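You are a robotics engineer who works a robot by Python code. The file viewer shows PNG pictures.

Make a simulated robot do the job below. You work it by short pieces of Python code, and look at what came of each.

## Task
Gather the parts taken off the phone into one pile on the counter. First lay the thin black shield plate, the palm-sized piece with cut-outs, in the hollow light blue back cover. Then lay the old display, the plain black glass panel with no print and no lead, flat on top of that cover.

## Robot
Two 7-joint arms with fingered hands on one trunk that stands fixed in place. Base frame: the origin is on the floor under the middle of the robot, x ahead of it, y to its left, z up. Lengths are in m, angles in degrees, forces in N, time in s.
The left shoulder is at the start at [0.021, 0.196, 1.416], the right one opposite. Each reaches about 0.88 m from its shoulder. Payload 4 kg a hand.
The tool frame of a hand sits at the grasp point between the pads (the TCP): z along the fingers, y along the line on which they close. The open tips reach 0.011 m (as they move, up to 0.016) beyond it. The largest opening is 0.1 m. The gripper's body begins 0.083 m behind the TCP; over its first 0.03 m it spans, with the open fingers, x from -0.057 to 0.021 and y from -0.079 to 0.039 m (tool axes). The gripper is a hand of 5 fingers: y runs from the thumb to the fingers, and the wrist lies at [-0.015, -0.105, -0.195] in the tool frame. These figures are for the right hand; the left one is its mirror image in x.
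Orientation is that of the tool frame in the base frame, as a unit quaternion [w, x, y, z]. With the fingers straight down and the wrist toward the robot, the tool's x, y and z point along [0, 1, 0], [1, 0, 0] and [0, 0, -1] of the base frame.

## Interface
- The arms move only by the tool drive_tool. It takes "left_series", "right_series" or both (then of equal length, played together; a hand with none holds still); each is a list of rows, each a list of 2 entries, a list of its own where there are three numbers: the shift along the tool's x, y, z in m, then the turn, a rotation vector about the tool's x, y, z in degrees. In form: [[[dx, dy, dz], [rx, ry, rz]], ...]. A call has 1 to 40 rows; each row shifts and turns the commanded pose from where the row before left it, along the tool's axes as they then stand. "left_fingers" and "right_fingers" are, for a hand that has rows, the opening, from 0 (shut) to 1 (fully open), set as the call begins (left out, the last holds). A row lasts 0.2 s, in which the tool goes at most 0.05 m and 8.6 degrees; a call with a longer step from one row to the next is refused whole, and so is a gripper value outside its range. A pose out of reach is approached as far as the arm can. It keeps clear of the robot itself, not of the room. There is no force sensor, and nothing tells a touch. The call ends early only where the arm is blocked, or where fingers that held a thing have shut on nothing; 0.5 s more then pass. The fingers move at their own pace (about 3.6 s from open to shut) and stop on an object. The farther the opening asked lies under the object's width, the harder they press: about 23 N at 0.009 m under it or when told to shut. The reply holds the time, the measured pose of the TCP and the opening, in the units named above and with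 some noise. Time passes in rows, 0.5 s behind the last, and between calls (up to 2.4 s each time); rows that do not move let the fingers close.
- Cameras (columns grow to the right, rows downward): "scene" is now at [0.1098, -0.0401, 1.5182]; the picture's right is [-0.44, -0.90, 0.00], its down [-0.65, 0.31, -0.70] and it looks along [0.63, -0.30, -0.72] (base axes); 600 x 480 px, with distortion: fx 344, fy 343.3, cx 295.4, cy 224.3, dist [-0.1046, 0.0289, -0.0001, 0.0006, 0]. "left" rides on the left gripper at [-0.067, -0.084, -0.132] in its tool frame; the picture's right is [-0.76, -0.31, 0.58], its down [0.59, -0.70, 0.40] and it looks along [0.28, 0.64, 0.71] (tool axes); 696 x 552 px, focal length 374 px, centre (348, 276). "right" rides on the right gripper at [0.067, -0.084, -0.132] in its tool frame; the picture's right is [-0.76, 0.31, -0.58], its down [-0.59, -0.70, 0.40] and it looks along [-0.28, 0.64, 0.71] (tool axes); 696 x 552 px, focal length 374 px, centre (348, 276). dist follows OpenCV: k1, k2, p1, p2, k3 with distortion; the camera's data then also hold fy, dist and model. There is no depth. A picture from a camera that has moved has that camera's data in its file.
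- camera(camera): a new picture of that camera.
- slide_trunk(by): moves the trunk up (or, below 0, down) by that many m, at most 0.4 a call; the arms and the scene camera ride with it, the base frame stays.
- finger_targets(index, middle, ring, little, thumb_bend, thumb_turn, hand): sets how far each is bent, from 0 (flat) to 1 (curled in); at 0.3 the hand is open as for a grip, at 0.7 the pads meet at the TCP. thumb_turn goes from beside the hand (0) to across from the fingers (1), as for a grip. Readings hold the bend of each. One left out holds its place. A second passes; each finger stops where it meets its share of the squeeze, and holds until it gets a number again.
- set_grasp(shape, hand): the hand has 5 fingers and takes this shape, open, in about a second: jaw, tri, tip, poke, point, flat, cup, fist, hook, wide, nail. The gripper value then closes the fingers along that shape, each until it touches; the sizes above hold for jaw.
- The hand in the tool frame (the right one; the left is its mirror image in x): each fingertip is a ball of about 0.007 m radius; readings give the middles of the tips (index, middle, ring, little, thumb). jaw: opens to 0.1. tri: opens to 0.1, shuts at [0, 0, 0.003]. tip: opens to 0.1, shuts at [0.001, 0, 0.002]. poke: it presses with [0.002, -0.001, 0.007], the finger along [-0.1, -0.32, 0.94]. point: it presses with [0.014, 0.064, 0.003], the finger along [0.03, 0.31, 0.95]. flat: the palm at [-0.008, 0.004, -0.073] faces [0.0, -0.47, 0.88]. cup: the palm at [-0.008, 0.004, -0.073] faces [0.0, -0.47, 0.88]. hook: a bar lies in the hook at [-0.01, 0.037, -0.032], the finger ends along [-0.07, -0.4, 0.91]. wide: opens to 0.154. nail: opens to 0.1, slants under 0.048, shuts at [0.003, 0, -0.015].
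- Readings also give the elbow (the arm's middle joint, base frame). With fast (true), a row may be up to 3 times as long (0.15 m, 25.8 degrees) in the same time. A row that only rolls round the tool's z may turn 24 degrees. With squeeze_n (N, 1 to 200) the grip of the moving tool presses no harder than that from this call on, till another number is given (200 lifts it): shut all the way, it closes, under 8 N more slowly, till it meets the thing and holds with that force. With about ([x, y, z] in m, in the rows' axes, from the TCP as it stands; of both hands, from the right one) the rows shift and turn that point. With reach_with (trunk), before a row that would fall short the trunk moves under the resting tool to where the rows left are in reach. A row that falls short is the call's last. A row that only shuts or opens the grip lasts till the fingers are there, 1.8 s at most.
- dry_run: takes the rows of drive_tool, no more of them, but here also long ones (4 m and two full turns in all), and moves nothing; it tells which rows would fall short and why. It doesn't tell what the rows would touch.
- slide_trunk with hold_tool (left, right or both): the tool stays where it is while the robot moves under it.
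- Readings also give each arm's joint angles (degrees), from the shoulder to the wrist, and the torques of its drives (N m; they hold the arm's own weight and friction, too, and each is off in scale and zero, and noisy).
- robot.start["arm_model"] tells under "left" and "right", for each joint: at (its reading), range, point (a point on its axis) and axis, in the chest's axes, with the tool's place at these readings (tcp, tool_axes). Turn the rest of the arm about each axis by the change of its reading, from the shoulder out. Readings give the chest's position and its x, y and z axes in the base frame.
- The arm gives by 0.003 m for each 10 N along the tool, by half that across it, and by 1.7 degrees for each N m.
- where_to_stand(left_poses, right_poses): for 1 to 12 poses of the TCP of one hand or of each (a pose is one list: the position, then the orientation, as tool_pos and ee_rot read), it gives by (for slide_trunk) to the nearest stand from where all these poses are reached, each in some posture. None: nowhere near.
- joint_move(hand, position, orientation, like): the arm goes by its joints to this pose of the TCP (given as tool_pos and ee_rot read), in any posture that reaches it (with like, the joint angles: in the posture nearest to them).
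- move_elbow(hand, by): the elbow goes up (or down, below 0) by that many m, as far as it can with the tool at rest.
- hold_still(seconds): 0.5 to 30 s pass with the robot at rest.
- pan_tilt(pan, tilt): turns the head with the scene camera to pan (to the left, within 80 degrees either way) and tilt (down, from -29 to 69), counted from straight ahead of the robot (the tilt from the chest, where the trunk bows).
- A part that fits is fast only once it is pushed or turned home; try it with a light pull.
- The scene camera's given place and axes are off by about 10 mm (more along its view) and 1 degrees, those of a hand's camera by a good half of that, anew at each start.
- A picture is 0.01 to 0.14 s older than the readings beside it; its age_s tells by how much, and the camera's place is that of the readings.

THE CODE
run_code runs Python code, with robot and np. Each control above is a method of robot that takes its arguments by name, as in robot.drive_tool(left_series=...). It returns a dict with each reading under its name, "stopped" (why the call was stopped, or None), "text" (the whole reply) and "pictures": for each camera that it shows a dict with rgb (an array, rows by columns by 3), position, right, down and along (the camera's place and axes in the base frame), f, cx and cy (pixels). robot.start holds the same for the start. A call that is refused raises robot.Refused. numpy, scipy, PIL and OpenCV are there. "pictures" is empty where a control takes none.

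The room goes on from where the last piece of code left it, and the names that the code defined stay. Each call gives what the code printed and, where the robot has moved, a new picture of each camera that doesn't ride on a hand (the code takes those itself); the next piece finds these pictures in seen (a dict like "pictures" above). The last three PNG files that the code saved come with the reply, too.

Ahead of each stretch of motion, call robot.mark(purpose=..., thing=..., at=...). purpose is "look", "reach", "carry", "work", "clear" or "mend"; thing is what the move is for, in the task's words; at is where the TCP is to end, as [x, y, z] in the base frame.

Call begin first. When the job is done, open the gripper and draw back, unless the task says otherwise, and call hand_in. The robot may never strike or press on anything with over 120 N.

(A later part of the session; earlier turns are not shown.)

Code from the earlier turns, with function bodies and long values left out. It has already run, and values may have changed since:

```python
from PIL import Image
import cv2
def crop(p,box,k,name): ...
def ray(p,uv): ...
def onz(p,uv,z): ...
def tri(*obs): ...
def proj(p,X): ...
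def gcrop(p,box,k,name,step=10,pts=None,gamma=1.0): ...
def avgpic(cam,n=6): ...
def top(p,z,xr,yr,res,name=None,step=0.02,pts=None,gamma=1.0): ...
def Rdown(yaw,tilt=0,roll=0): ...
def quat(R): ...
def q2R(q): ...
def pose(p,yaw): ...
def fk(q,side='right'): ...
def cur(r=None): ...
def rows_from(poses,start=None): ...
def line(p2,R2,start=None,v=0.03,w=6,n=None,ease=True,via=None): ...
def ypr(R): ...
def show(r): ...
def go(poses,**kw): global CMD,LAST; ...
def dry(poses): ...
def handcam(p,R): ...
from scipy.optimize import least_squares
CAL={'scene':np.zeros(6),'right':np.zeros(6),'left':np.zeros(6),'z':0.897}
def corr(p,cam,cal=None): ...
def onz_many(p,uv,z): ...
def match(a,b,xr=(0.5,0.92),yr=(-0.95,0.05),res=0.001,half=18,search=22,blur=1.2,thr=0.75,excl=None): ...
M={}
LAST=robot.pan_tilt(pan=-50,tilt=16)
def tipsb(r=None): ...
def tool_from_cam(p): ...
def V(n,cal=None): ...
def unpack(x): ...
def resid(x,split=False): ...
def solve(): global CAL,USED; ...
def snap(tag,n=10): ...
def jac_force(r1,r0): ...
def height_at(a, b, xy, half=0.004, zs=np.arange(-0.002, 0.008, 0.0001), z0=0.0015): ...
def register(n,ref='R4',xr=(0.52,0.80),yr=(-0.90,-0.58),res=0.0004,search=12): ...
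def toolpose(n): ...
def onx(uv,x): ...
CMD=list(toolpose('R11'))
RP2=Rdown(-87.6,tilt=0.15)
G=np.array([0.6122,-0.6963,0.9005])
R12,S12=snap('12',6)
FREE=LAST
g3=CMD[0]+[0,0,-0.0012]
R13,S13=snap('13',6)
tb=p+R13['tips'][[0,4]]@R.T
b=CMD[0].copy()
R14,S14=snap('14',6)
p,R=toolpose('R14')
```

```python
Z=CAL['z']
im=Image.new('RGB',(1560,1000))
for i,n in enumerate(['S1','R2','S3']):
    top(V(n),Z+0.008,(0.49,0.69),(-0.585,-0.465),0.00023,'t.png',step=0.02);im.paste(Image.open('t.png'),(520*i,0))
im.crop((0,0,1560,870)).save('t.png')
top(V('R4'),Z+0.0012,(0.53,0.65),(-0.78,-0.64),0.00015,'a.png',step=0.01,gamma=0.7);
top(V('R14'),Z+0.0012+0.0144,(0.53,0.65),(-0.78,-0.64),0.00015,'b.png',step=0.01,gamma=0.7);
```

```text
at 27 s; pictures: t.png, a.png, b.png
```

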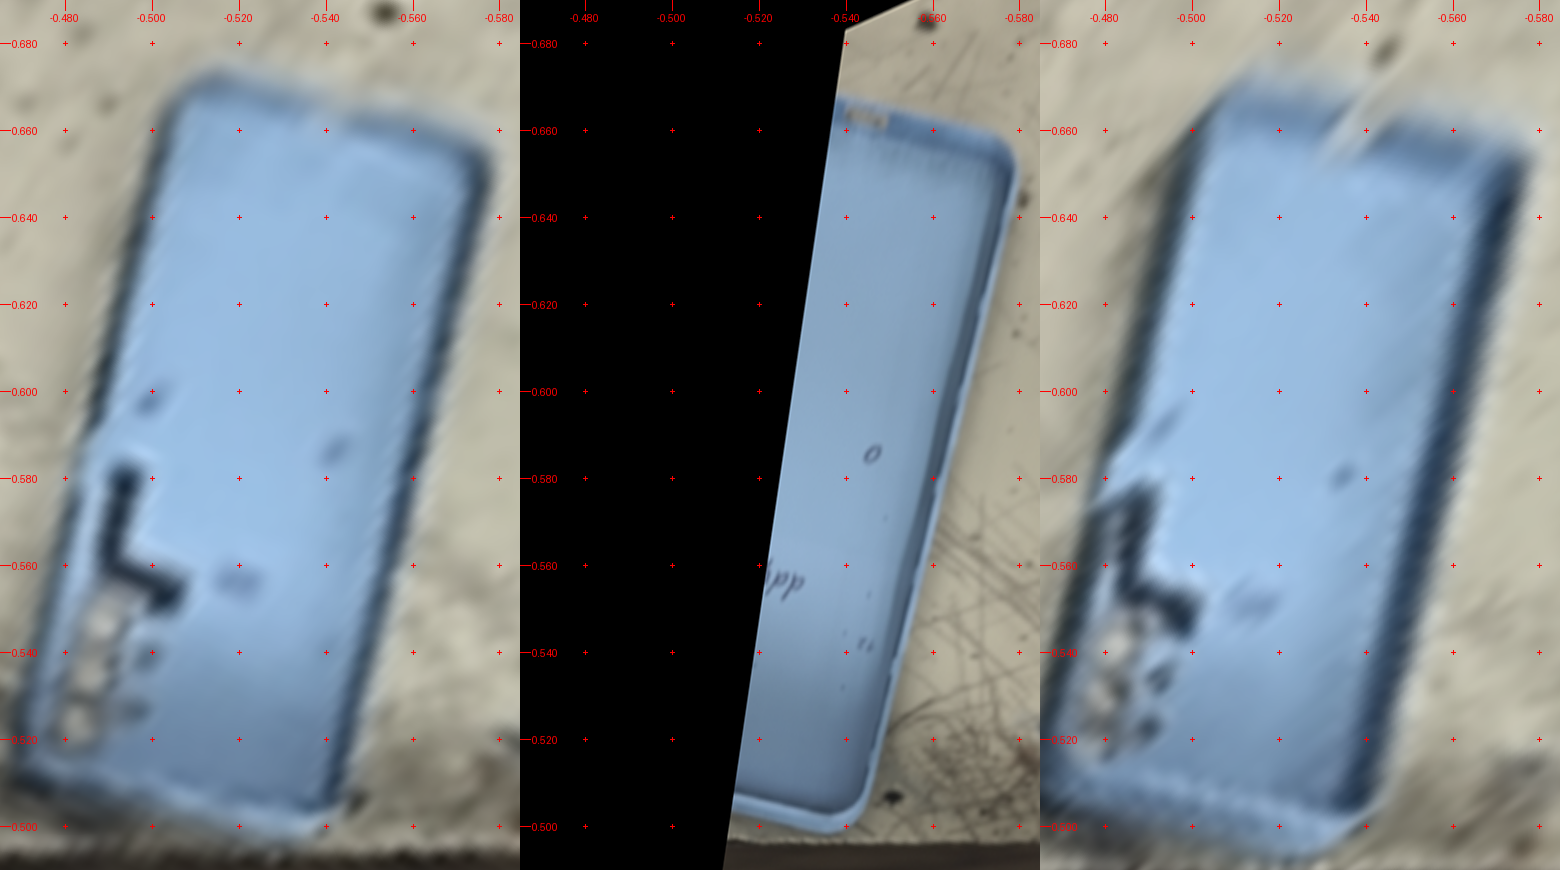

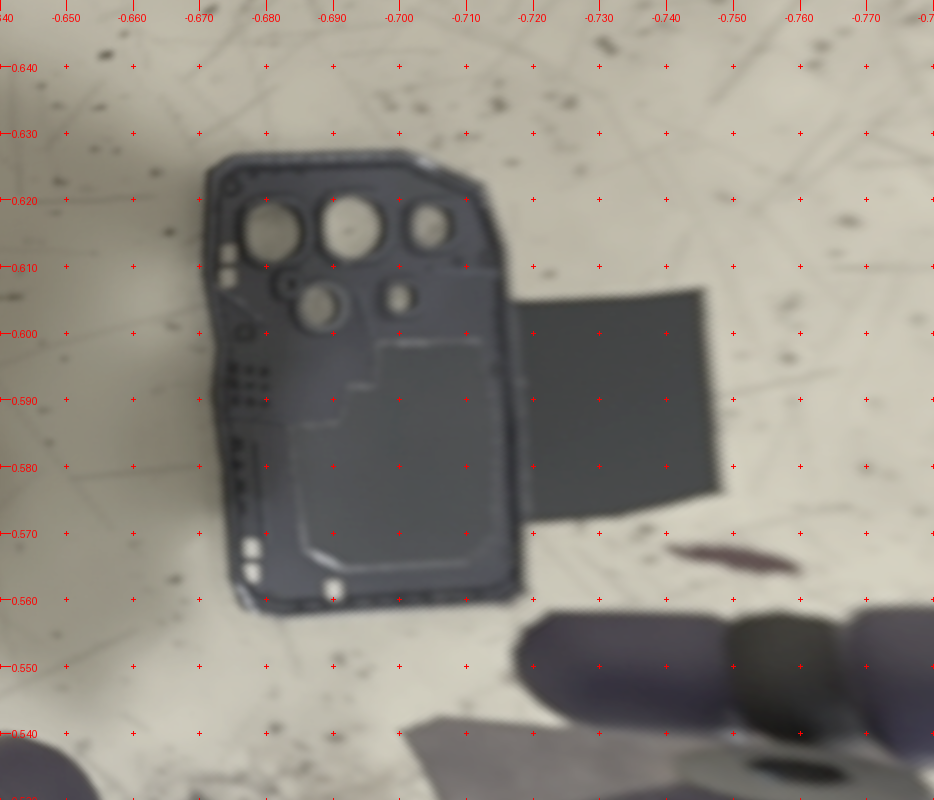

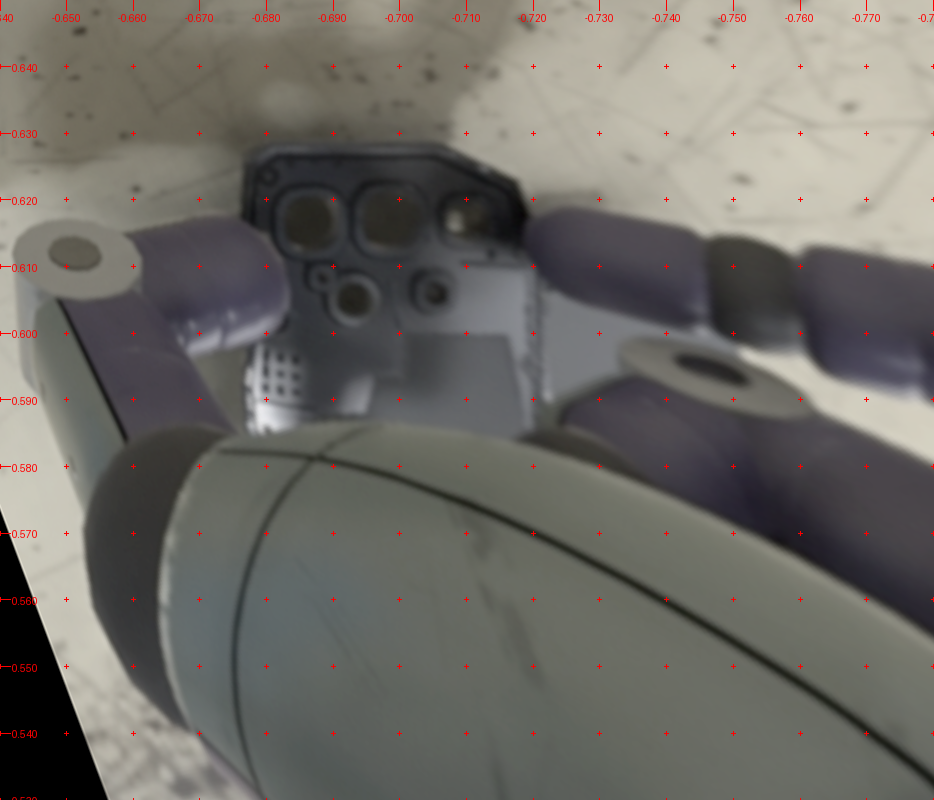

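```python
OUT4=np.array([(0.6243,-0.6712),(0.6268,-0.6752),(0.6277,-0.7005),(0.6222,-0.7128),(0.613,-0.716),(0.6048,-0.7168),(0.6067,-0.7458),(0.5762,-0.7485),(0.5717,-0.7185),(0.5612,-0.7187),(0.5595,-0.7165),(0.5578,-0.682),(0.5588,-0.6765),(0.5628,-0.6743),(0.591,-0.672),(0.611,-0.6707)])
def rot2(a): a=np.radians(a);return np.array([[np.cos(a),-np.sin(a)],[np.sin(a),np.cos(a)]])
def sample(p,P):
    uv=proj(p,P).astype(np.float32)
    from scipy.ndimage import map_coordinates
    return map_coordinates(p['g'],[uv[:,1],uv[:,0]],order=1)
# refine the plate's shift R6 -> R13 (both on the counter) on band-passed pictures
def bp(n):
    p=V(n);g=np.log(p['rgb'].mean(2)+15).astype(np.float32);p['g']=cv2.GaussianBlur(g,(0,0),0.8)-cv2.GaussianBlur(g,(0,0),2.5);return p
XX,YY=np.meshgrid(np.arange(0.588,0.629,0.0003),np.arange(-0.709,-0.677,0.0003));Q=np.c_[XX.ravel(),YY.ravel()];c0=np.array([0.61,-0.693])
A=sample(bp('R6'),np.c_[Q,np.full(len(Q),Z+0.001)]);B=bp('R13')
def f(x):
    s=sample(B,np.c_[(Q-c0)@rot2(x[2]).T+c0+x[:2]/1000,np.full(len(Q),Z+0.001)]);return s/s.std()-A/A.std()
s=least_squares(f,[1.5,-5.3,-1],diff_step=0.02);print(s.x,np.std(s.fun))
O13=np.c_[(OUT4-c0)@rot2(s.x[2]).T+c0+s.x[:2]/1000,np.full(len(OUT4),Z)]
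p,R=toolpose('R13');OT=(O13-p)@R;PYAW=-87.5+s.x[2]-ypr(R)[0];print('plate axis rel tool',PYAW);print(OT)
CC=np.array([0.585,-0.5243]);CY=-13.55
def cov(P): return (np.atleast_2d(P)[:,:2]-CC)@rot2(CY)
RC=Rdown(CY-PYAW,tilt=0.0)
o=(OT@RC.T)[:,:2]@rot2(CY)
off=np.array([0.074-o[:,0].max(),-(o[:,1].max()+o[:,1].min())/2]);print(off,np.ptp(o,axis=0))
TP=np.r_[CC+rot2(CY)@off,0.911];print(TP)
PCY=line(TP,RC,n=18,via=[0.605,-0.60,0.96])
t=robot.dry_run(right_series=rows_from(PCY+[(TP-[0,0,0.017],RC)]))['text'];print(t)
if t.startswith('every'):
    robot.mark(purpose='carry',thing='thin black shield plate',at=[float(TP[0]),float(TP[1]),0.896])
    go(PCY)
    R15,S15=snap('15',10)
    Image.fromarray(R15['rgb']).save('r.png')
    gcrop(S15,(225,215,325,295),10,'c.png')
```

```text
[ 1.3645 -5.1688 -2.5122] 0.6411095
plate axis rel tool -2.5263799141332157
[[ 0.0154 -0.0183 -0.0062]
 [ 0.0175 -0.0141 -0.0062]
 [ 0.0162  0.0112 -0.0062]
 [ 0.0096  0.0229 -0.0061]
 [ 0.0002  0.0253 -0.0061]
 [-0.008   0.0254 -0.0061]
 [-0.0087  0.0545 -0.006 ]
 [-0.0393  0.0545 -0.006 ]
 [-0.0412  0.0242 -0.0061]
 [-0.0516  0.0235 -0.0061]
 [-0.0531  0.0211 -0.0061]
 [-0.0518 -0.0134 -0.0061]
 [-0.0503 -0.0188 -0.0061]
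 [-0.0462 -0.0206 -0.0062]
 [-0.0179 -0.0204 -0.0062]
 [ 0.0022 -0.02   -0.0062]]
[0.0179 0.0177] [0.0762 0.0692]
[ 0.6065 -0.5112  0.911 ]
every row is in reach
right fingertips at the last pose, as now bent (base frame): [[0.634, -0.515, 0.909], [0.59, -0.517, 0.943], [0.583, -0.531, 0.949], [0.584, -0.54, 0.958], [0.583, -0.505, 0.909]]
t 31.4 stopped None pos [ 0.6073 -0.5113  0.9117] yaw/z (np.float64(-11.196022906521195), array([ 0.0046,  0.0038, -1.    ])) gap 0.0362
 tips tool [ 0.0023  0.0265 -0.0138] [ 0.0019 -0.0246 -0.0139]  base [ 0.6337 -0.5142  0.9256] [ 0.5835 -0.5047  0.9255]
 q [-19.9, 113.9, 25.7, 84.2, 98.5, -49.0, 21.3] tq [11.66, 14.2, 7.18, -2.82, -0.29, 0.74, 0.25] elbow [0.1813, -0.5074, 1.1289] bend [0.65, 1.0, 1.0, 1.0, 0.46, 1.0]
 chest [0.0598, -0.0, 1.0155] [0.9795, 0.0, -0.2017]  cmd [ 0.6065 -0.5112  0.911 ]
cam-derived [ 0.6076 -0.5109  0.9118] (np.float64(-11.117157583380848), array([ 0.0047,  0.0035, -1.    ]))
at 31 s; pictures: scene, r.png, c.png
```

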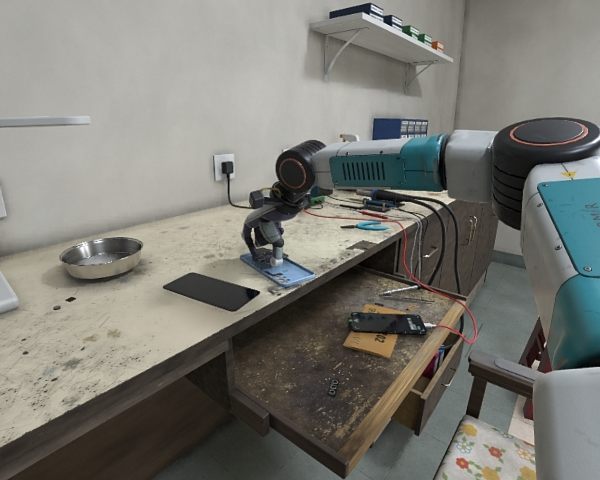

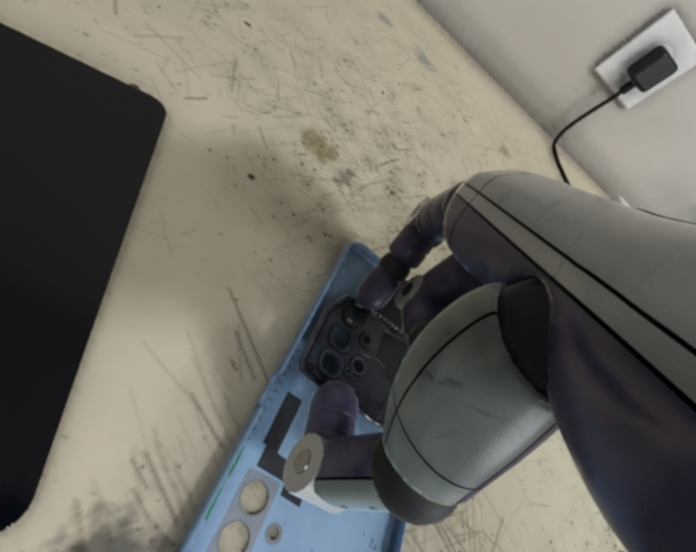

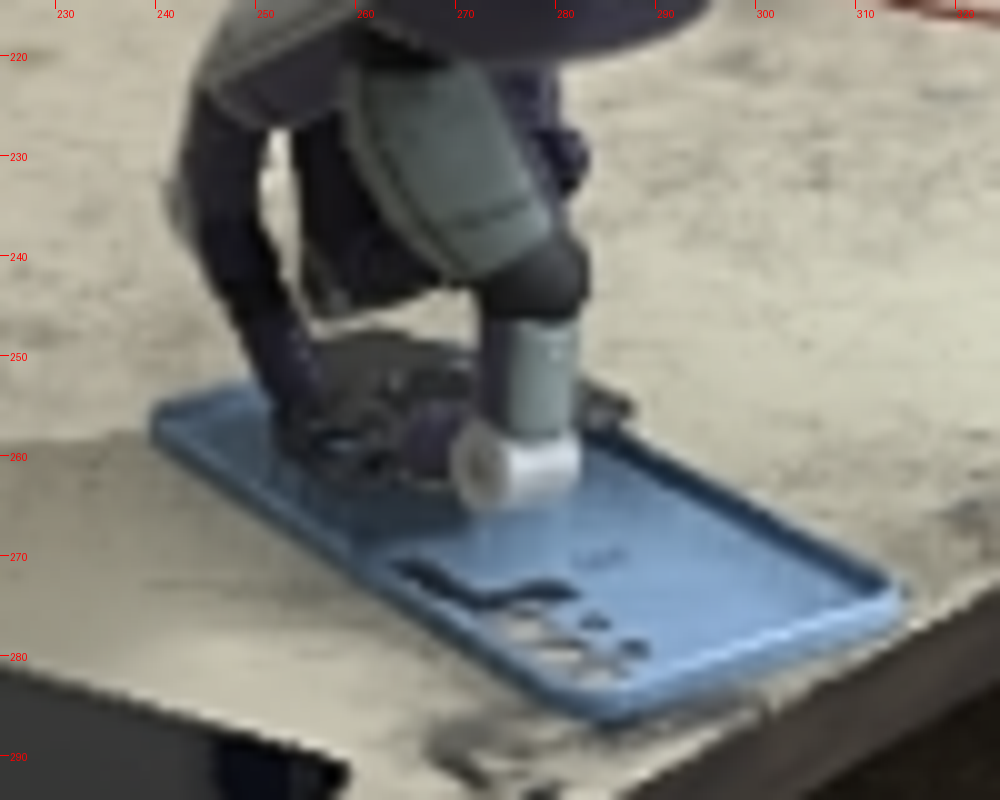

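```python
for a,b in [('R0','R15'),('S1','R15')]:
    M[a,b]=match(a,b,xr=(0.5,0.9),yr=(-0.7,-0.3),res=0.0007,search=8,blur=2.0);print(a,b,len(M[a,b]))
M['R2','R15']=match('R2','R15',xr=(0.5,0.62),yr=(-0.66,-0.54),res=0.0004,half=14,search=10,blur=1.5);print(len(M['R2','R15']))
solve();Z=CAL['z']
p,R=toolpose('R15');print(p,ypr(R))
O=p+OT@R.T
top(V('R15'),Z+0.008,(0.51,0.69),(-0.59,-0.46),0.00015,'a.png',step=0.01,gamma=0.7,pts=O);
top(V('R2'),Z+0.008,(0.51,0.69),(-0.59,-0.46),0.00015,'c.png',step=0.01,gamma=0.7,pts=O);
gcrop(R15,(240,230,420,440),6,'b.png',gamma=0.55,pts=proj(V('R15'),O+[0,0,0.0012]))
print(cov(O))
```

```text
R0 R15 127
S1 R15 82
3
{'scene': array([ 0.0032, -0.0061, -0.0082, -0.0116,  0.0001, -0.0024]), 'right': array([ 0.003 , -0.0002,  0.0103,  0.0038,  0.0061, -0.0041]), 'left': array([-0.0052, -0.0096, -0.0029,  0.0022,  0.0046, -0.0036]), 'z': np.float64(0.9010956637275613)}
sd [0.001  0.0008 0.0009 0.0007 0.0012 0.001  0.0005 0.0005 0.0008 0.0011
 0.001  0.0013 0.0014 0.0011 0.0011 0.0023 0.0022 0.0022 0.0008]
  L0 [ 0.0001 -0.      0.0002 -0.0005  0.     -0.    ]
  R0 [ 0.0007 -0.0004  0.0001  0.0006 -0.0022 -0.0012]
  R1 [-0.0003 -0.      0.0008 -0.0003  0.0003  0.0001]
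  R15 [-0.0003  0.0002 -0.0003  0.0001 -0.0006  0.0002]
  R2 [-0.0004  0.0002  0.0006 -0.0012 -0.      0.0003]
  R4 [ 0.0008 -0.0004 -0.0004  0.0015  0.0009  0.0003]
  R6 [ 0.0001 -0.0004 -0.0002  0.001   0.0009  0.0004]
  R8 [-0.0001 -0.     -0.0003  0.     -0.0013  0.0004]
  S1 [ 0.0003 -0.0002 -0.0004  0.      0.0002  0.0002]
  S2 [-0.0002  0.0002 -0.0001  0.     -0.0003  0.0003]
  S3 [-0.0003  0.0002  0.0004  0.0002 -0.0001 -0.0005]
{('S1', 'R0'): 0.14, ('S1', 'R1'): 0.23, ('S1', 'L0'): 0.12, ('R0', 'L0'): 0.1, ('S1', 'S2'): 0.2, ('S1', 'S3'): 0.27, ('R1', 'S3'): 0.55, ('R0', 'S3'): 0.23, ('S2', 'S3'): 0.27, ('L0', 'S2'): 0.13, ('R1', 'R4'): 0.2, ('R2', 'R4'): 0.2, ('S1', 'R4'): 0.42, ('S1', 'R2'): 0.32, ('R4', 'R6'): 0.11, ('R4', 'R8'): 0.1, ('R6', 'R8'): 0.1, ('R2', 'R6'): 0.25, ('R0', 'R15'): 0.28, ('S1', 'R15'): 0.39, ('R2', 'R15'): 0.24, 'prior': 0.6, 'pv': 0.29, 'x0': 0.52}
[ 0.6074 -0.5107  0.9116] (np.float64(-11.106884818219468), array([ 0.0053,  0.0036, -1.    ]))
[[-0.0004  0.033 ]
 [ 0.0037  0.0354]
 [ 0.029   0.0351]
 [ 0.041   0.0291]
 [ 0.0438  0.0197]
 [ 0.0443  0.0115]
 [ 0.0733  0.0121]
 [ 0.0746 -0.0185]
 [ 0.0445 -0.0216]
 [ 0.0442 -0.0321]
 [ 0.0419 -0.0337]
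 [ 0.0074 -0.0339]
 [ 0.0019 -0.0326]
 [-0.0001 -0.0285]
 [-0.0011 -0.0003]
 [-0.0015  0.0198]]
at 31 s; pictures: a.png, c.png, b.png
```

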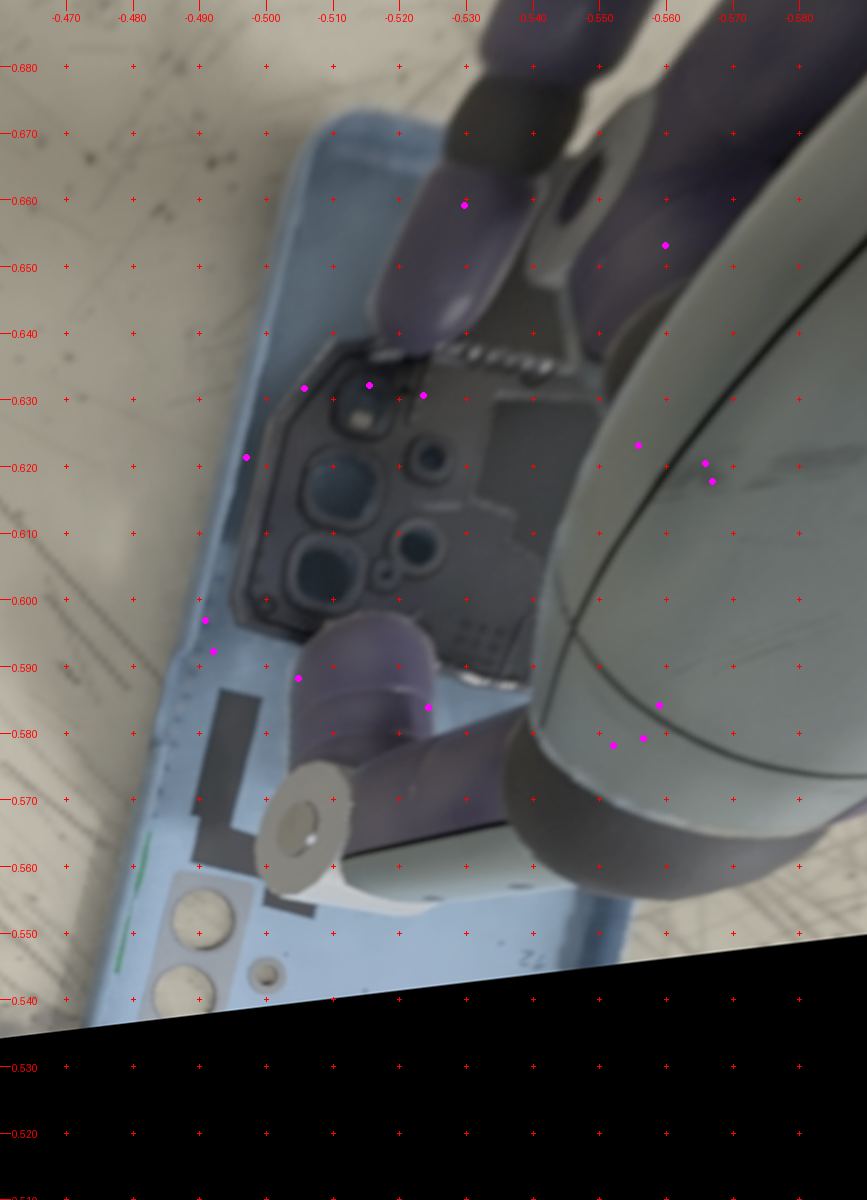

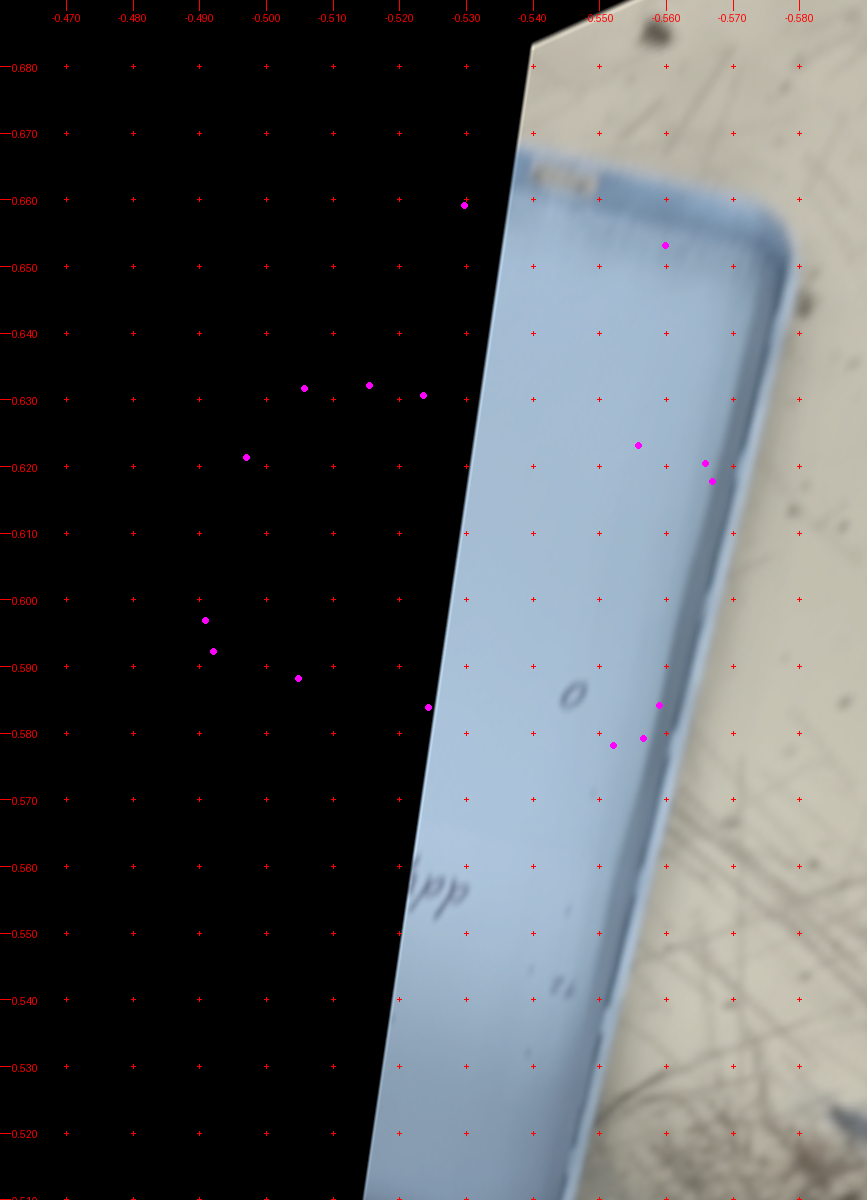

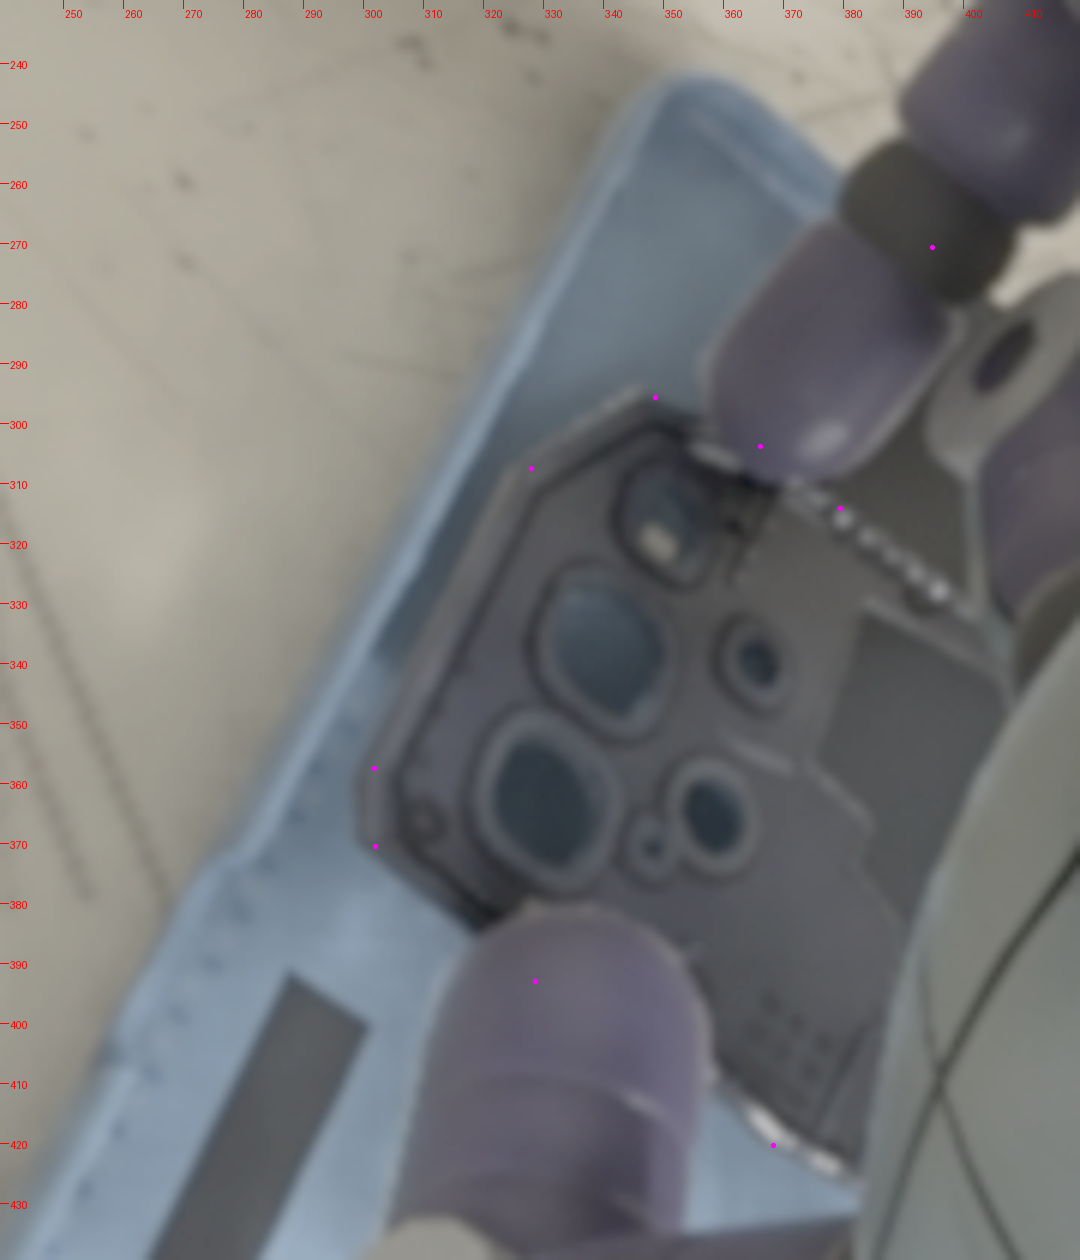

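```python
d=rot2(CY)@np.array([0.0012,-0.0014])
TP2=np.r_[TP[:2]+d,0.9022]
go(line(TP2,RC,n=3,via=np.r_[TP2[:2],0.908]))
R16,S16=snap('16',8);register('R16',ref='R15',xr=(0.53,0.8),yr=(-0.62,-0.38));p,R=toolpose('R16');print(p,ypr(R))
O=p+OT@R.T;print(cov(O)[[1,2,10,11,7]],O[[1,2,10,11,7],2]-Z)
top(V('R16'),Z+0.008,(0.55,0.69),(-0.59,-0.46),0.00015,'a.png',step=0.01,gamma=0.7,pts=O);
gcrop(S16,(225,215,325,295),10,'c.png')
```

```text
t 32.4 stopped None pos [ 0.6073 -0.5132  0.9026] yaw/z (np.float64(-11.196022906521195), array([ 0.0046,  0.0038, -1.    ])) gap 0.0362
 tips tool [ 0.0023  0.0265 -0.0138] [ 0.0019 -0.0246 -0.0139]  base [ 0.6337 -0.5161  0.9165] [ 0.5835 -0.5066  0.9164]
 q [-20.7, 113.7, 25.5, 84.3, 98.2, -48.0, 21.4] tq [11.98, 13.21, 7.11, -2.6, -0.38, 0.79, 0.26] elbow [0.183, -0.5043, 1.1241] bend [0.65, 1.0, 1.0, 1.0, 0.46, 1.0]
 chest [0.0598, -0.0, 1.0155] [0.9795, 0.0, -0.2017]  cmd [ 0.6073 -0.5129  0.9022]
cam-derived [ 0.6069 -0.5119  0.9037] (np.float64(-11.080700866649185), array([ 0.0042,  0.0031, -1.    ]))
R16 106 [ 0.001  -0.0002 -0.0004  0.0003 -0.0015 -0.001 ] 0.12838363452792645
[ 0.608  -0.5121  0.9034] (np.float64(-11.139793574589152), array([ 0.0056,  0.0034, -1.    ]))
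[[ 0.0046  0.0341]
 [ 0.03    0.0338]
 [ 0.0428 -0.035 ]
 [ 0.0083 -0.0351]
 [ 0.0756 -0.0198]] [0.0085 0.0086 0.0082 0.0081 0.0083]
at 32 s; pictures: scene, a.png, c.png
```

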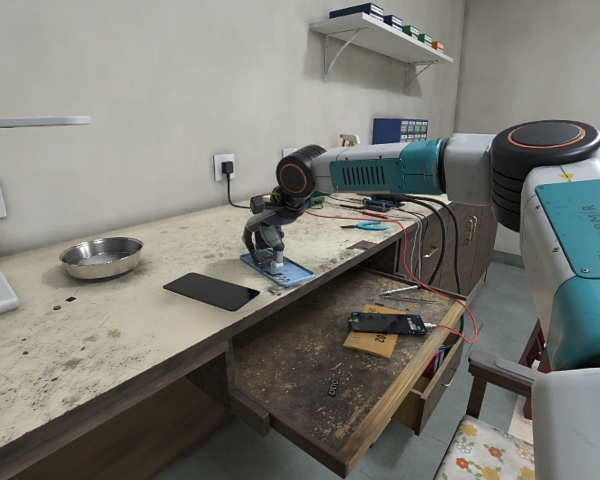

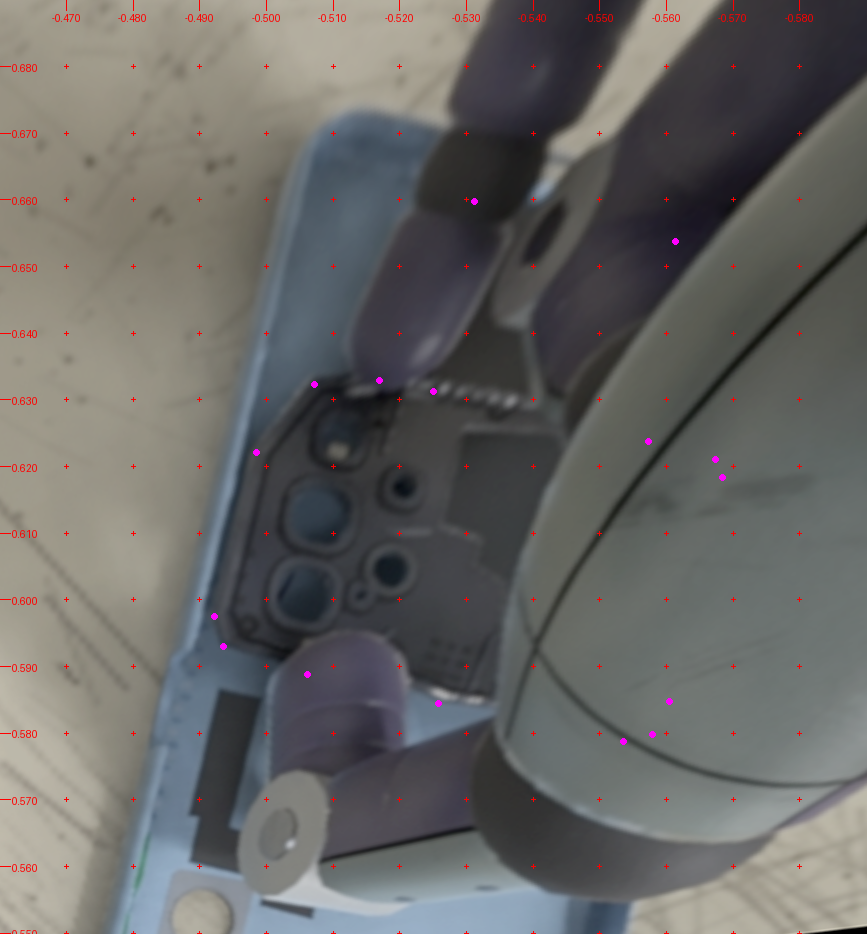

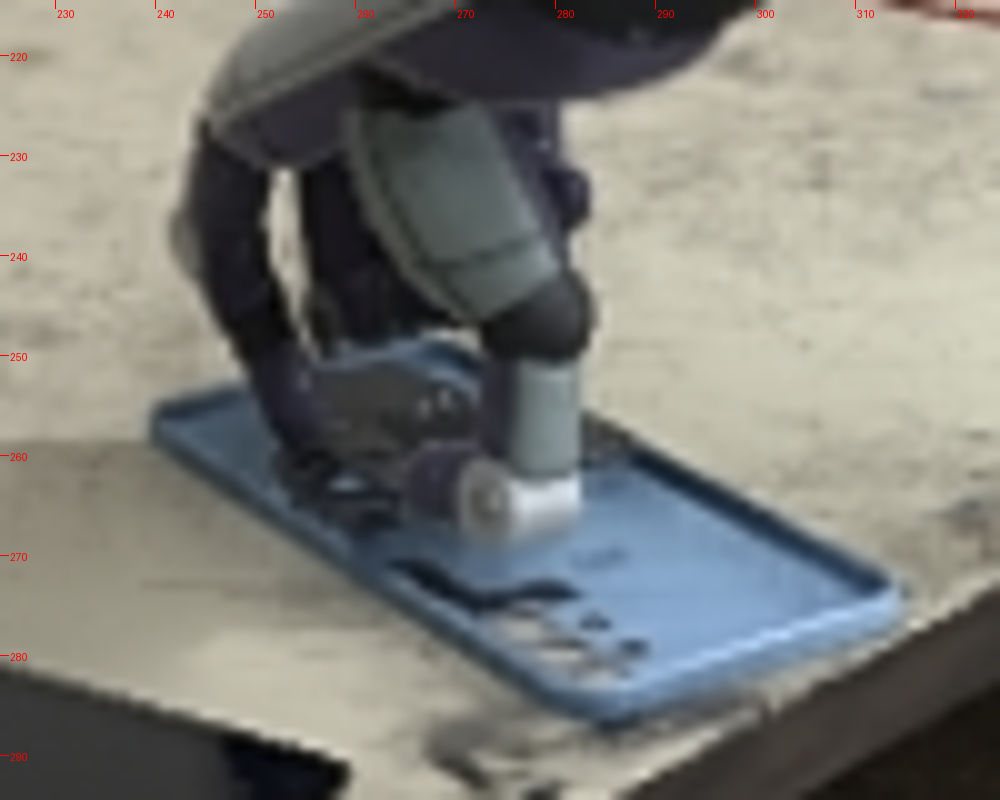

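```python
FREE=LAST
TP3=np.r_[TP2[:2]+rot2(CY)@np.array([0,-0.0005]),0.8953]
go(line(TP3,RC,n=3,via=np.r_[TP3[:2],0.901]));jac_force(LAST,FREE)
R17,S17=snap('17',8);register('R17',ref='R15',xr=(0.53,0.8),yr=(-0.62,-0.38));p,R=toolpose('R17');print(p,ypr(R))
O=p+OT@R.T;print(cov(O)[[1,2,10,11,7]],O[[1,2,10,11,7],2]-Z)
gcrop(R17,(240,230,420,440),6,'b.png',gamma=0.55,pts=proj(V('R17'),O+[0,0,0.0012]))
gcrop(S17,(225,215,325,295),10,'c.png')
```

```text
t 33.3 stopped None pos [ 0.6072 -0.5137  0.895 ] yaw/z (np.float64(-11.196022906521195), array([ 0.0046,  0.0038, -1.    ])) gap 0.0362
 tips tool [ 0.0023  0.0265 -0.0138] [ 0.0019 -0.0246 -0.0139]  base [ 0.6336 -0.5166  0.9089] [ 0.5834 -0.5071  0.9088]
 q [-21.3, 113.5, 25.3, 84.3, 97.9, -47.2, 21.6] tq [11.38, 13.25, 7.11, -2.75, -0.32, 0.84, 0.24] elbow [0.1854, -0.506, 1.1205] bend [0.65, 1.0, 1.0, 1.0, 0.46, 1.0]
 chest [0.0598, -0.0, 1.0155] [0.9795, 0.0, -0.2017]  cmd [ 0.6072 -0.5134  0.8953]
Jz [ 0.5274  0.2672  0.4148 -0.1535 -0.0135  0.103   0.0092] dtau [-0.6   0.04  0.   -0.15  0.06  0.05 -0.02] F ext [-0.6445 -0.1025  0.6593]
cam-derived [ 0.6083 -0.5139  0.8965] (np.float64(-11.12071715308757), array([ 0.0036,  0.0015, -1.    ]))
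R17 101 [-0.0006  0.0004  0.0006  0.0022 -0.0013  0.    ] 0.14439436079551712
[ 0.6079 -0.5132  0.8971] (np.float64(-11.1184087394497), array([ 0.0049,  0.0037, -1.    ]))
[[ 0.0048  0.033 ]
 [ 0.0301  0.0327]
 [ 0.043  -0.0361]
 [ 0.0084 -0.0362]
 [ 0.0757 -0.0209]] [0.0022 0.0023 0.0019 0.0018 0.002 ]
at 33 s; pictures: scene, b.png, c.png
```

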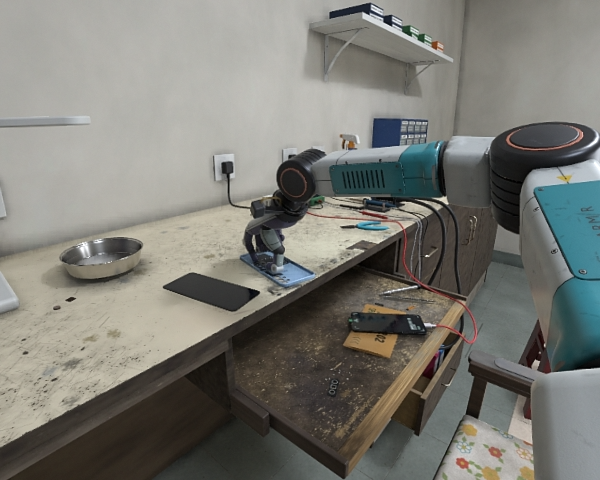

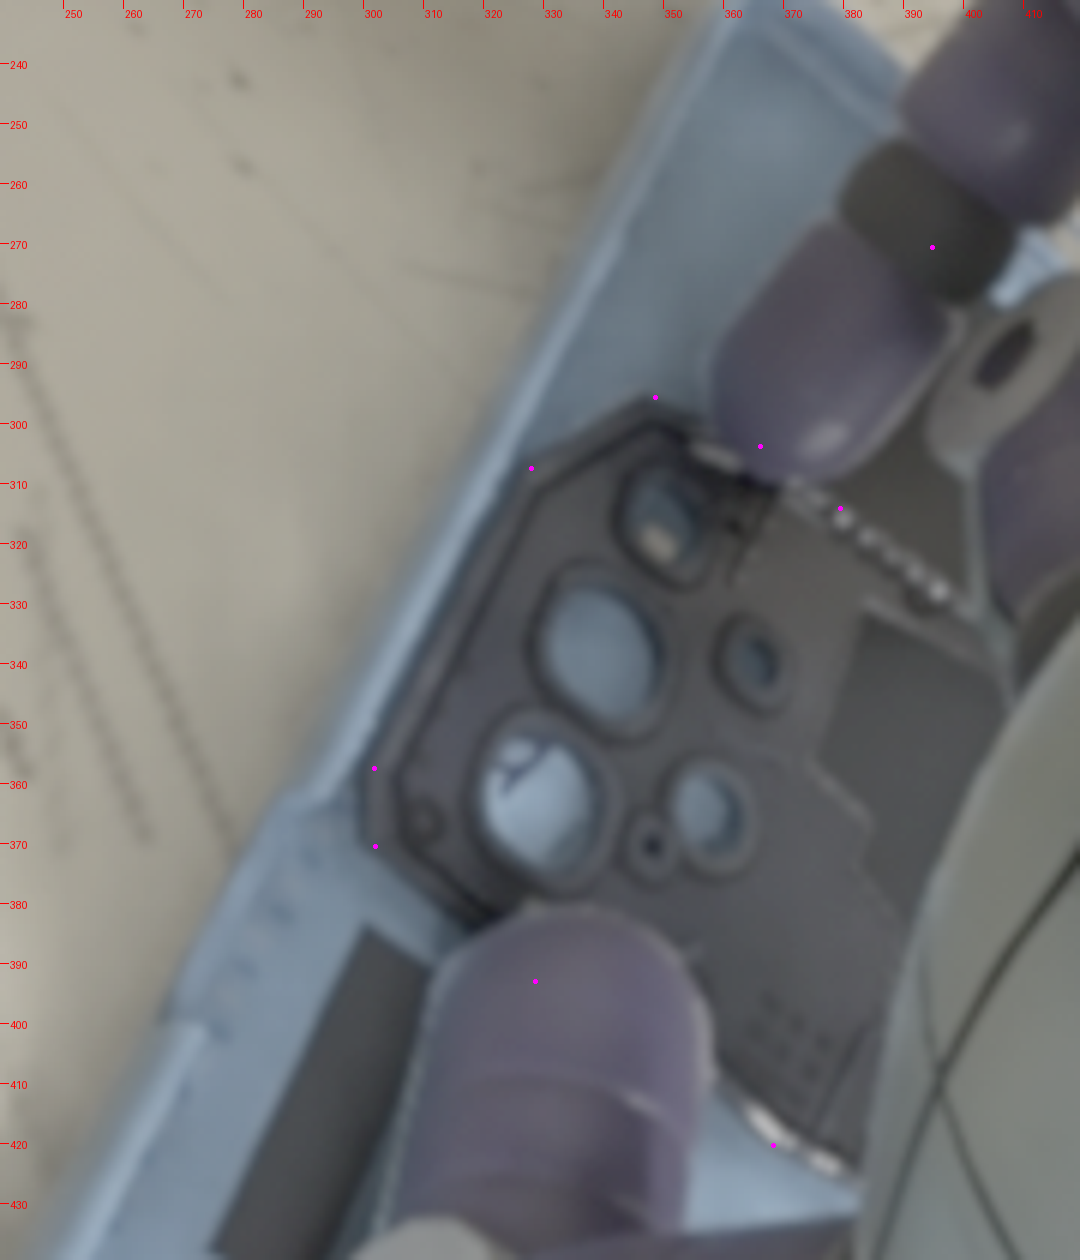

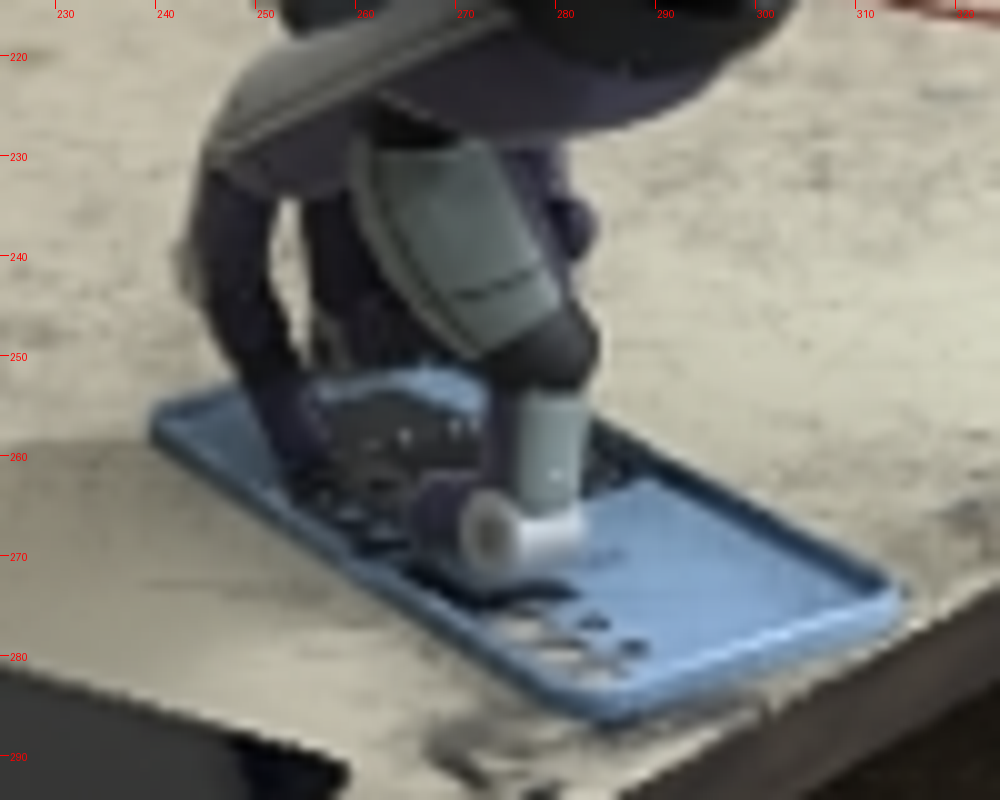

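```python
from scipy.ndimage import map_coordinates
def rrect(L,W,r,n=16):
    P=[];N=[]
    for s in np.linspace(-L/2+r+0.003,L/2-r-0.003,2*n):
        P+= [(s,W/2),(s,-W/2)];N+=[(0,1),(0,-1)]
    for t in np.linspace(-W/2+r+0.003,W/2-r-0.003,n):
        P+= [(L/2,t),(-L/2,t)];N+=[(1,0),(-1,0)]
    return np.array(P),np.array(N,float)
def edges(n,c,a,L,W,z,rng=5,dark=70,minc=45):
    p=V(n);g=p['rgb'].mean(2);P,N=rrect(L,W,0.008);out=[]
    for q,nn in zip(P,N):
        X=np.r_[c+rot2(a)@q,z]
        if (X-p['position'])@p['along']<0.03: continue
        u=proj(p,X)[0];tt=proj(p,X+np.r_[rot2(a+90)@nn*0.001,0])[0]-u;un=proj(p,X+np.r_[rot2(a)@nn*0.001,0])[0]-u
        d=np.array([-tt[1],tt[0]]);d/=np.linalg.norm(d);d*=np.sign(d@un)
        rr=max(rng,3*(d@un)+2)
        if not(rr<u[0]<g.shape[1]-rr-1 and rr<u[1]<g.shape[0]-rr-1): continue
        ts=np.arange(-rr,rr,0.1);v=map_coordinates(g,[u[1]+ts*d[1],u[0]+ts*d[0]],order=1)
        lo,hi=v[:10].mean(),v[-10:].mean()
        if lo>dark or hi-lo<minc: continue
        k=np.argmax(v>(lo+hi)/2);out.append(np.r_[u+d*(ts[k]-0.05),nn])
    return np.array(out).reshape(-1,4)
def fitdisp(names,x0,zb,fixdim=False,verbose=True):
    x=np.array(x0,float)
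    for it in range(3):
        E={n:edges(n,x[:2],x[2],x[3],x[4],zb+x[5]/2) for n in names}
        def f(x,split=False):
            rs={}
            for n,e in E.items():
                if not len(e): continue
                p=V(n);half=np.where(e[:,2]!=0,x[3]/2,x[4]/2)
                d=[(((onz_many(p,e[:,:2],z)[:,:2]-x[:2])@rot2(x[2]))*e[:,2:]).sum(1)-half for z in (zb,zb+x[5])]
                rs[n]=np.minimum(*d)*1000
            if split: return rs
            return np.concatenate([v/(np.linalg.norm(V(n)['position']-np.r_[x[:2],zb])*1.0) for n,v in rs.items()]+[(x[3:]-np.array(x0)[3:])*(1e5 if fixdim else 10)])
        x=least_squares(f,x,x_scale=[.001,.001,.3,.001,.001,.001],loss='soft_l1').x
    if verbose:
        for n,v in f(x,True).items():
            e=E[n];print(n,{k:(int(m.sum()),round(float(np.median(v[m])),2)) for k,m in dict(L=e[:,3]>0,R=e[:,3]<0,F=e[:,2]>0,N=e[:,2]<0).items() if m.any()})
    return x
DX=fitdisp(['R0','S1','S3','L0','R15','R16','R17','S17'],[0.603,-0.382,11,0.159,0.072,0.002],Z);print(DX)
top(V('R15'),Z+0.002,(0.51,0.71),(-0.47,-0.33),0.0002,'a.png',step=0.01,gamma=0.5);
Image.fromarray((255*(R17['rgb']/255.)**0.5).astype(np.uint8)).save('b.png')
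```

```text
R0 {'L': (32, -0.03), 'R': (32, -0.74), 'F': (16, -0.86), 'N': (16, -0.34)}
S1 {'L': (32, -0.09), 'R': (32, -0.05), 'F': (16, -0.14), 'N': (16, 0.02)}
S3 {'L': (31, -0.01), 'R': (32, 0.29), 'F': (16, 0.06), 'N': (16, 0.18)}
L0 {'L': (32, -0.38), 'F': (6, -0.5)}
R15 {'R': (32, 0.01), 'F': (14, 0.01)}
R16 {'R': (32, 0.01), 'F': (13, 0.02)}
R17 {'R': (32, 0.03), 'F': (11, 0.03)}
S17 {'L': (31, 0.63), 'R': (32, -0.07), 'F': (16, -0.25), 'N': (16, 0.25)}
[ 0.6063 -0.3847 11.3378  0.16    0.0736  0.0015]
at 33 s; pictures: a.png, b.png
```

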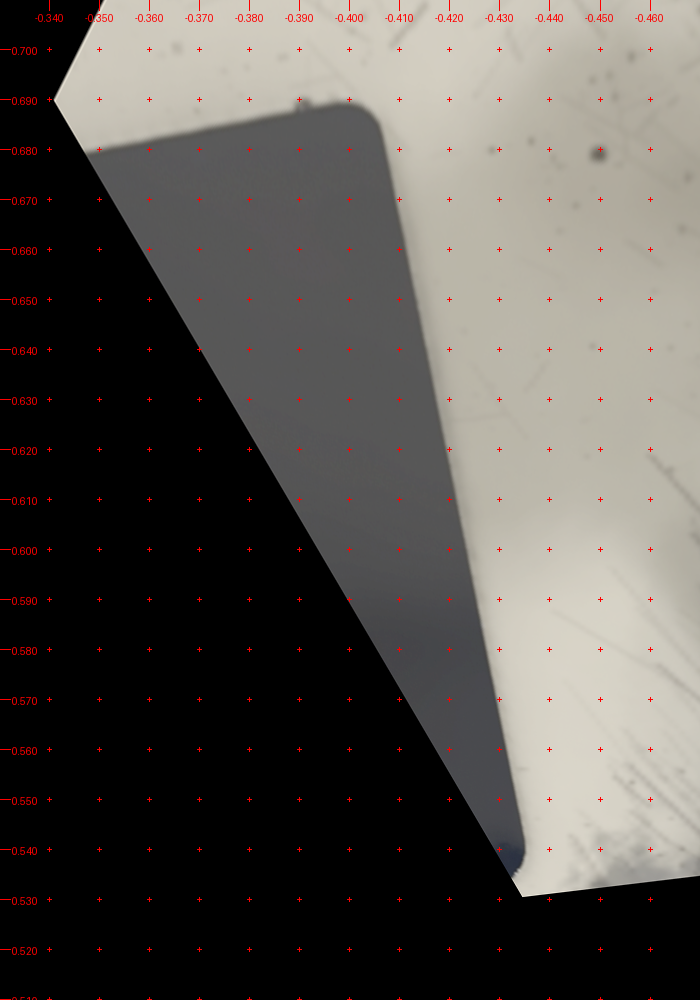

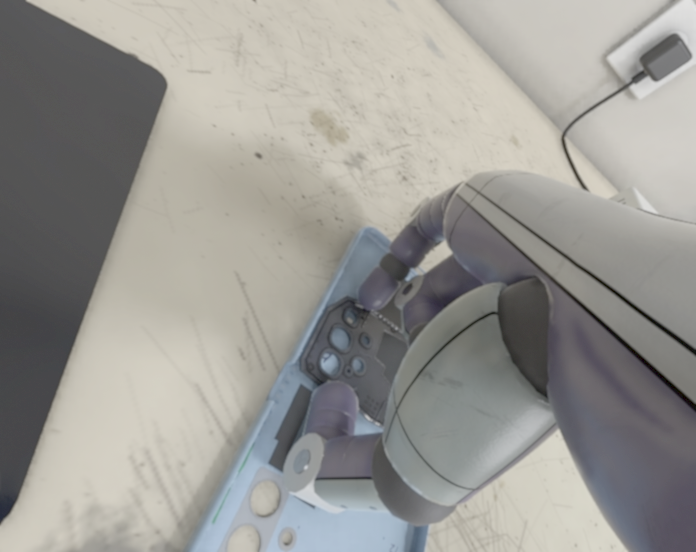

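```python
robot.mark(purpose='clear',thing='thin black shield plate',at=[0.605,-0.505,0.935])
b=CMD[0].copy()
go([(b+d,RC) for d in np.array([[0,0,0.0003],[0,0,0.001],[0,0,0.002],[0,0,0.005],[0,0,0.012],[-0.001,0.003,0.024],[-0.002,0.009,0.038]])],right_fingers=0.50)
R18,S18=snap('18',10);register('R18',ref='R15',xr=(0.53,0.8),yr=(-0.62,-0.38))
Image.fromarray(R18['rgb']).save('r.png')
gcrop(S18,(225,215,325,295),10,'c.png')
top(V('R18'),Z+0.008,(0.49,0.69),(-0.59,-0.46),0.00018,'a.png',step=0.01,gamma=0.7);
YD=DX[2]-90;DC=DX[:2].copy()
a=line(np.r_[DC,0.925],Rdown(YD));b2=line(np.r_[DC,0.899],Rdown(YD),start=a[-1],n=1);c=line(np.r_[DC,0.93],Rdown(YD),start=b2[-1],n=1)
d=line(np.r_[CC,0.93],Rdown(CY-90+3),start=c[-1]);e=line(np.r_[CC,0.905],Rdown(CY-90+3),start=d[-1],n=1)
dry(a+b2+c+d+e);print(len(a),len(d))
```

```text
t 36.1 stopped None pos [ 0.6059 -0.5061  0.9348] yaw/z (np.float64(-11.196022906521195), array([ 0.0046,  0.0038, -1.    ])) gap 0.0504
 tips tool [ 0.0012  0.0319 -0.012 ] [-0.0006 -0.0328 -0.0117]  base [ 0.6374 -0.5112  0.9469] [ 0.5736 -0.5004  0.9464]
 q [-17.8, 114.8, 26.3, 84.1, 99.5, -51.6, 21.1] tq [11.21, 13.93, 7.1, -3.15, -0.25, 0.75, 0.21] elbow [0.1815, -0.5016, 1.1343] bend [0.57, 0.91, 0.93, 0.96, 0.39, 1.0]
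 chest [0.0598, -0.0001, 1.0155] [0.9794, 0.0, -0.2018]  cmd [ 0.6052 -0.5044  0.9333]
cam-derived [ 0.6069 -0.5052  0.9357] (np.float64(-11.096518784318958), array([ 0.0053,  0.0037, -1.    ]))
R18 106 [-0.0007  0.0003 -0.0003 -0.0007 -0.0016 -0.0005] 0.08787958803005586
every row is in reach
right fingertips at the last pose, as now bent (base frame): [[0.58, -0.556, 0.918], [0.58, -0.512, 0.938], [0.565, -0.504, 0.946], [0.556, -0.503, 0.955], [0.591, -0.492, 0.918]]
12 5
at 36 s; pictures: scene, r.png, c.png, a.png
```

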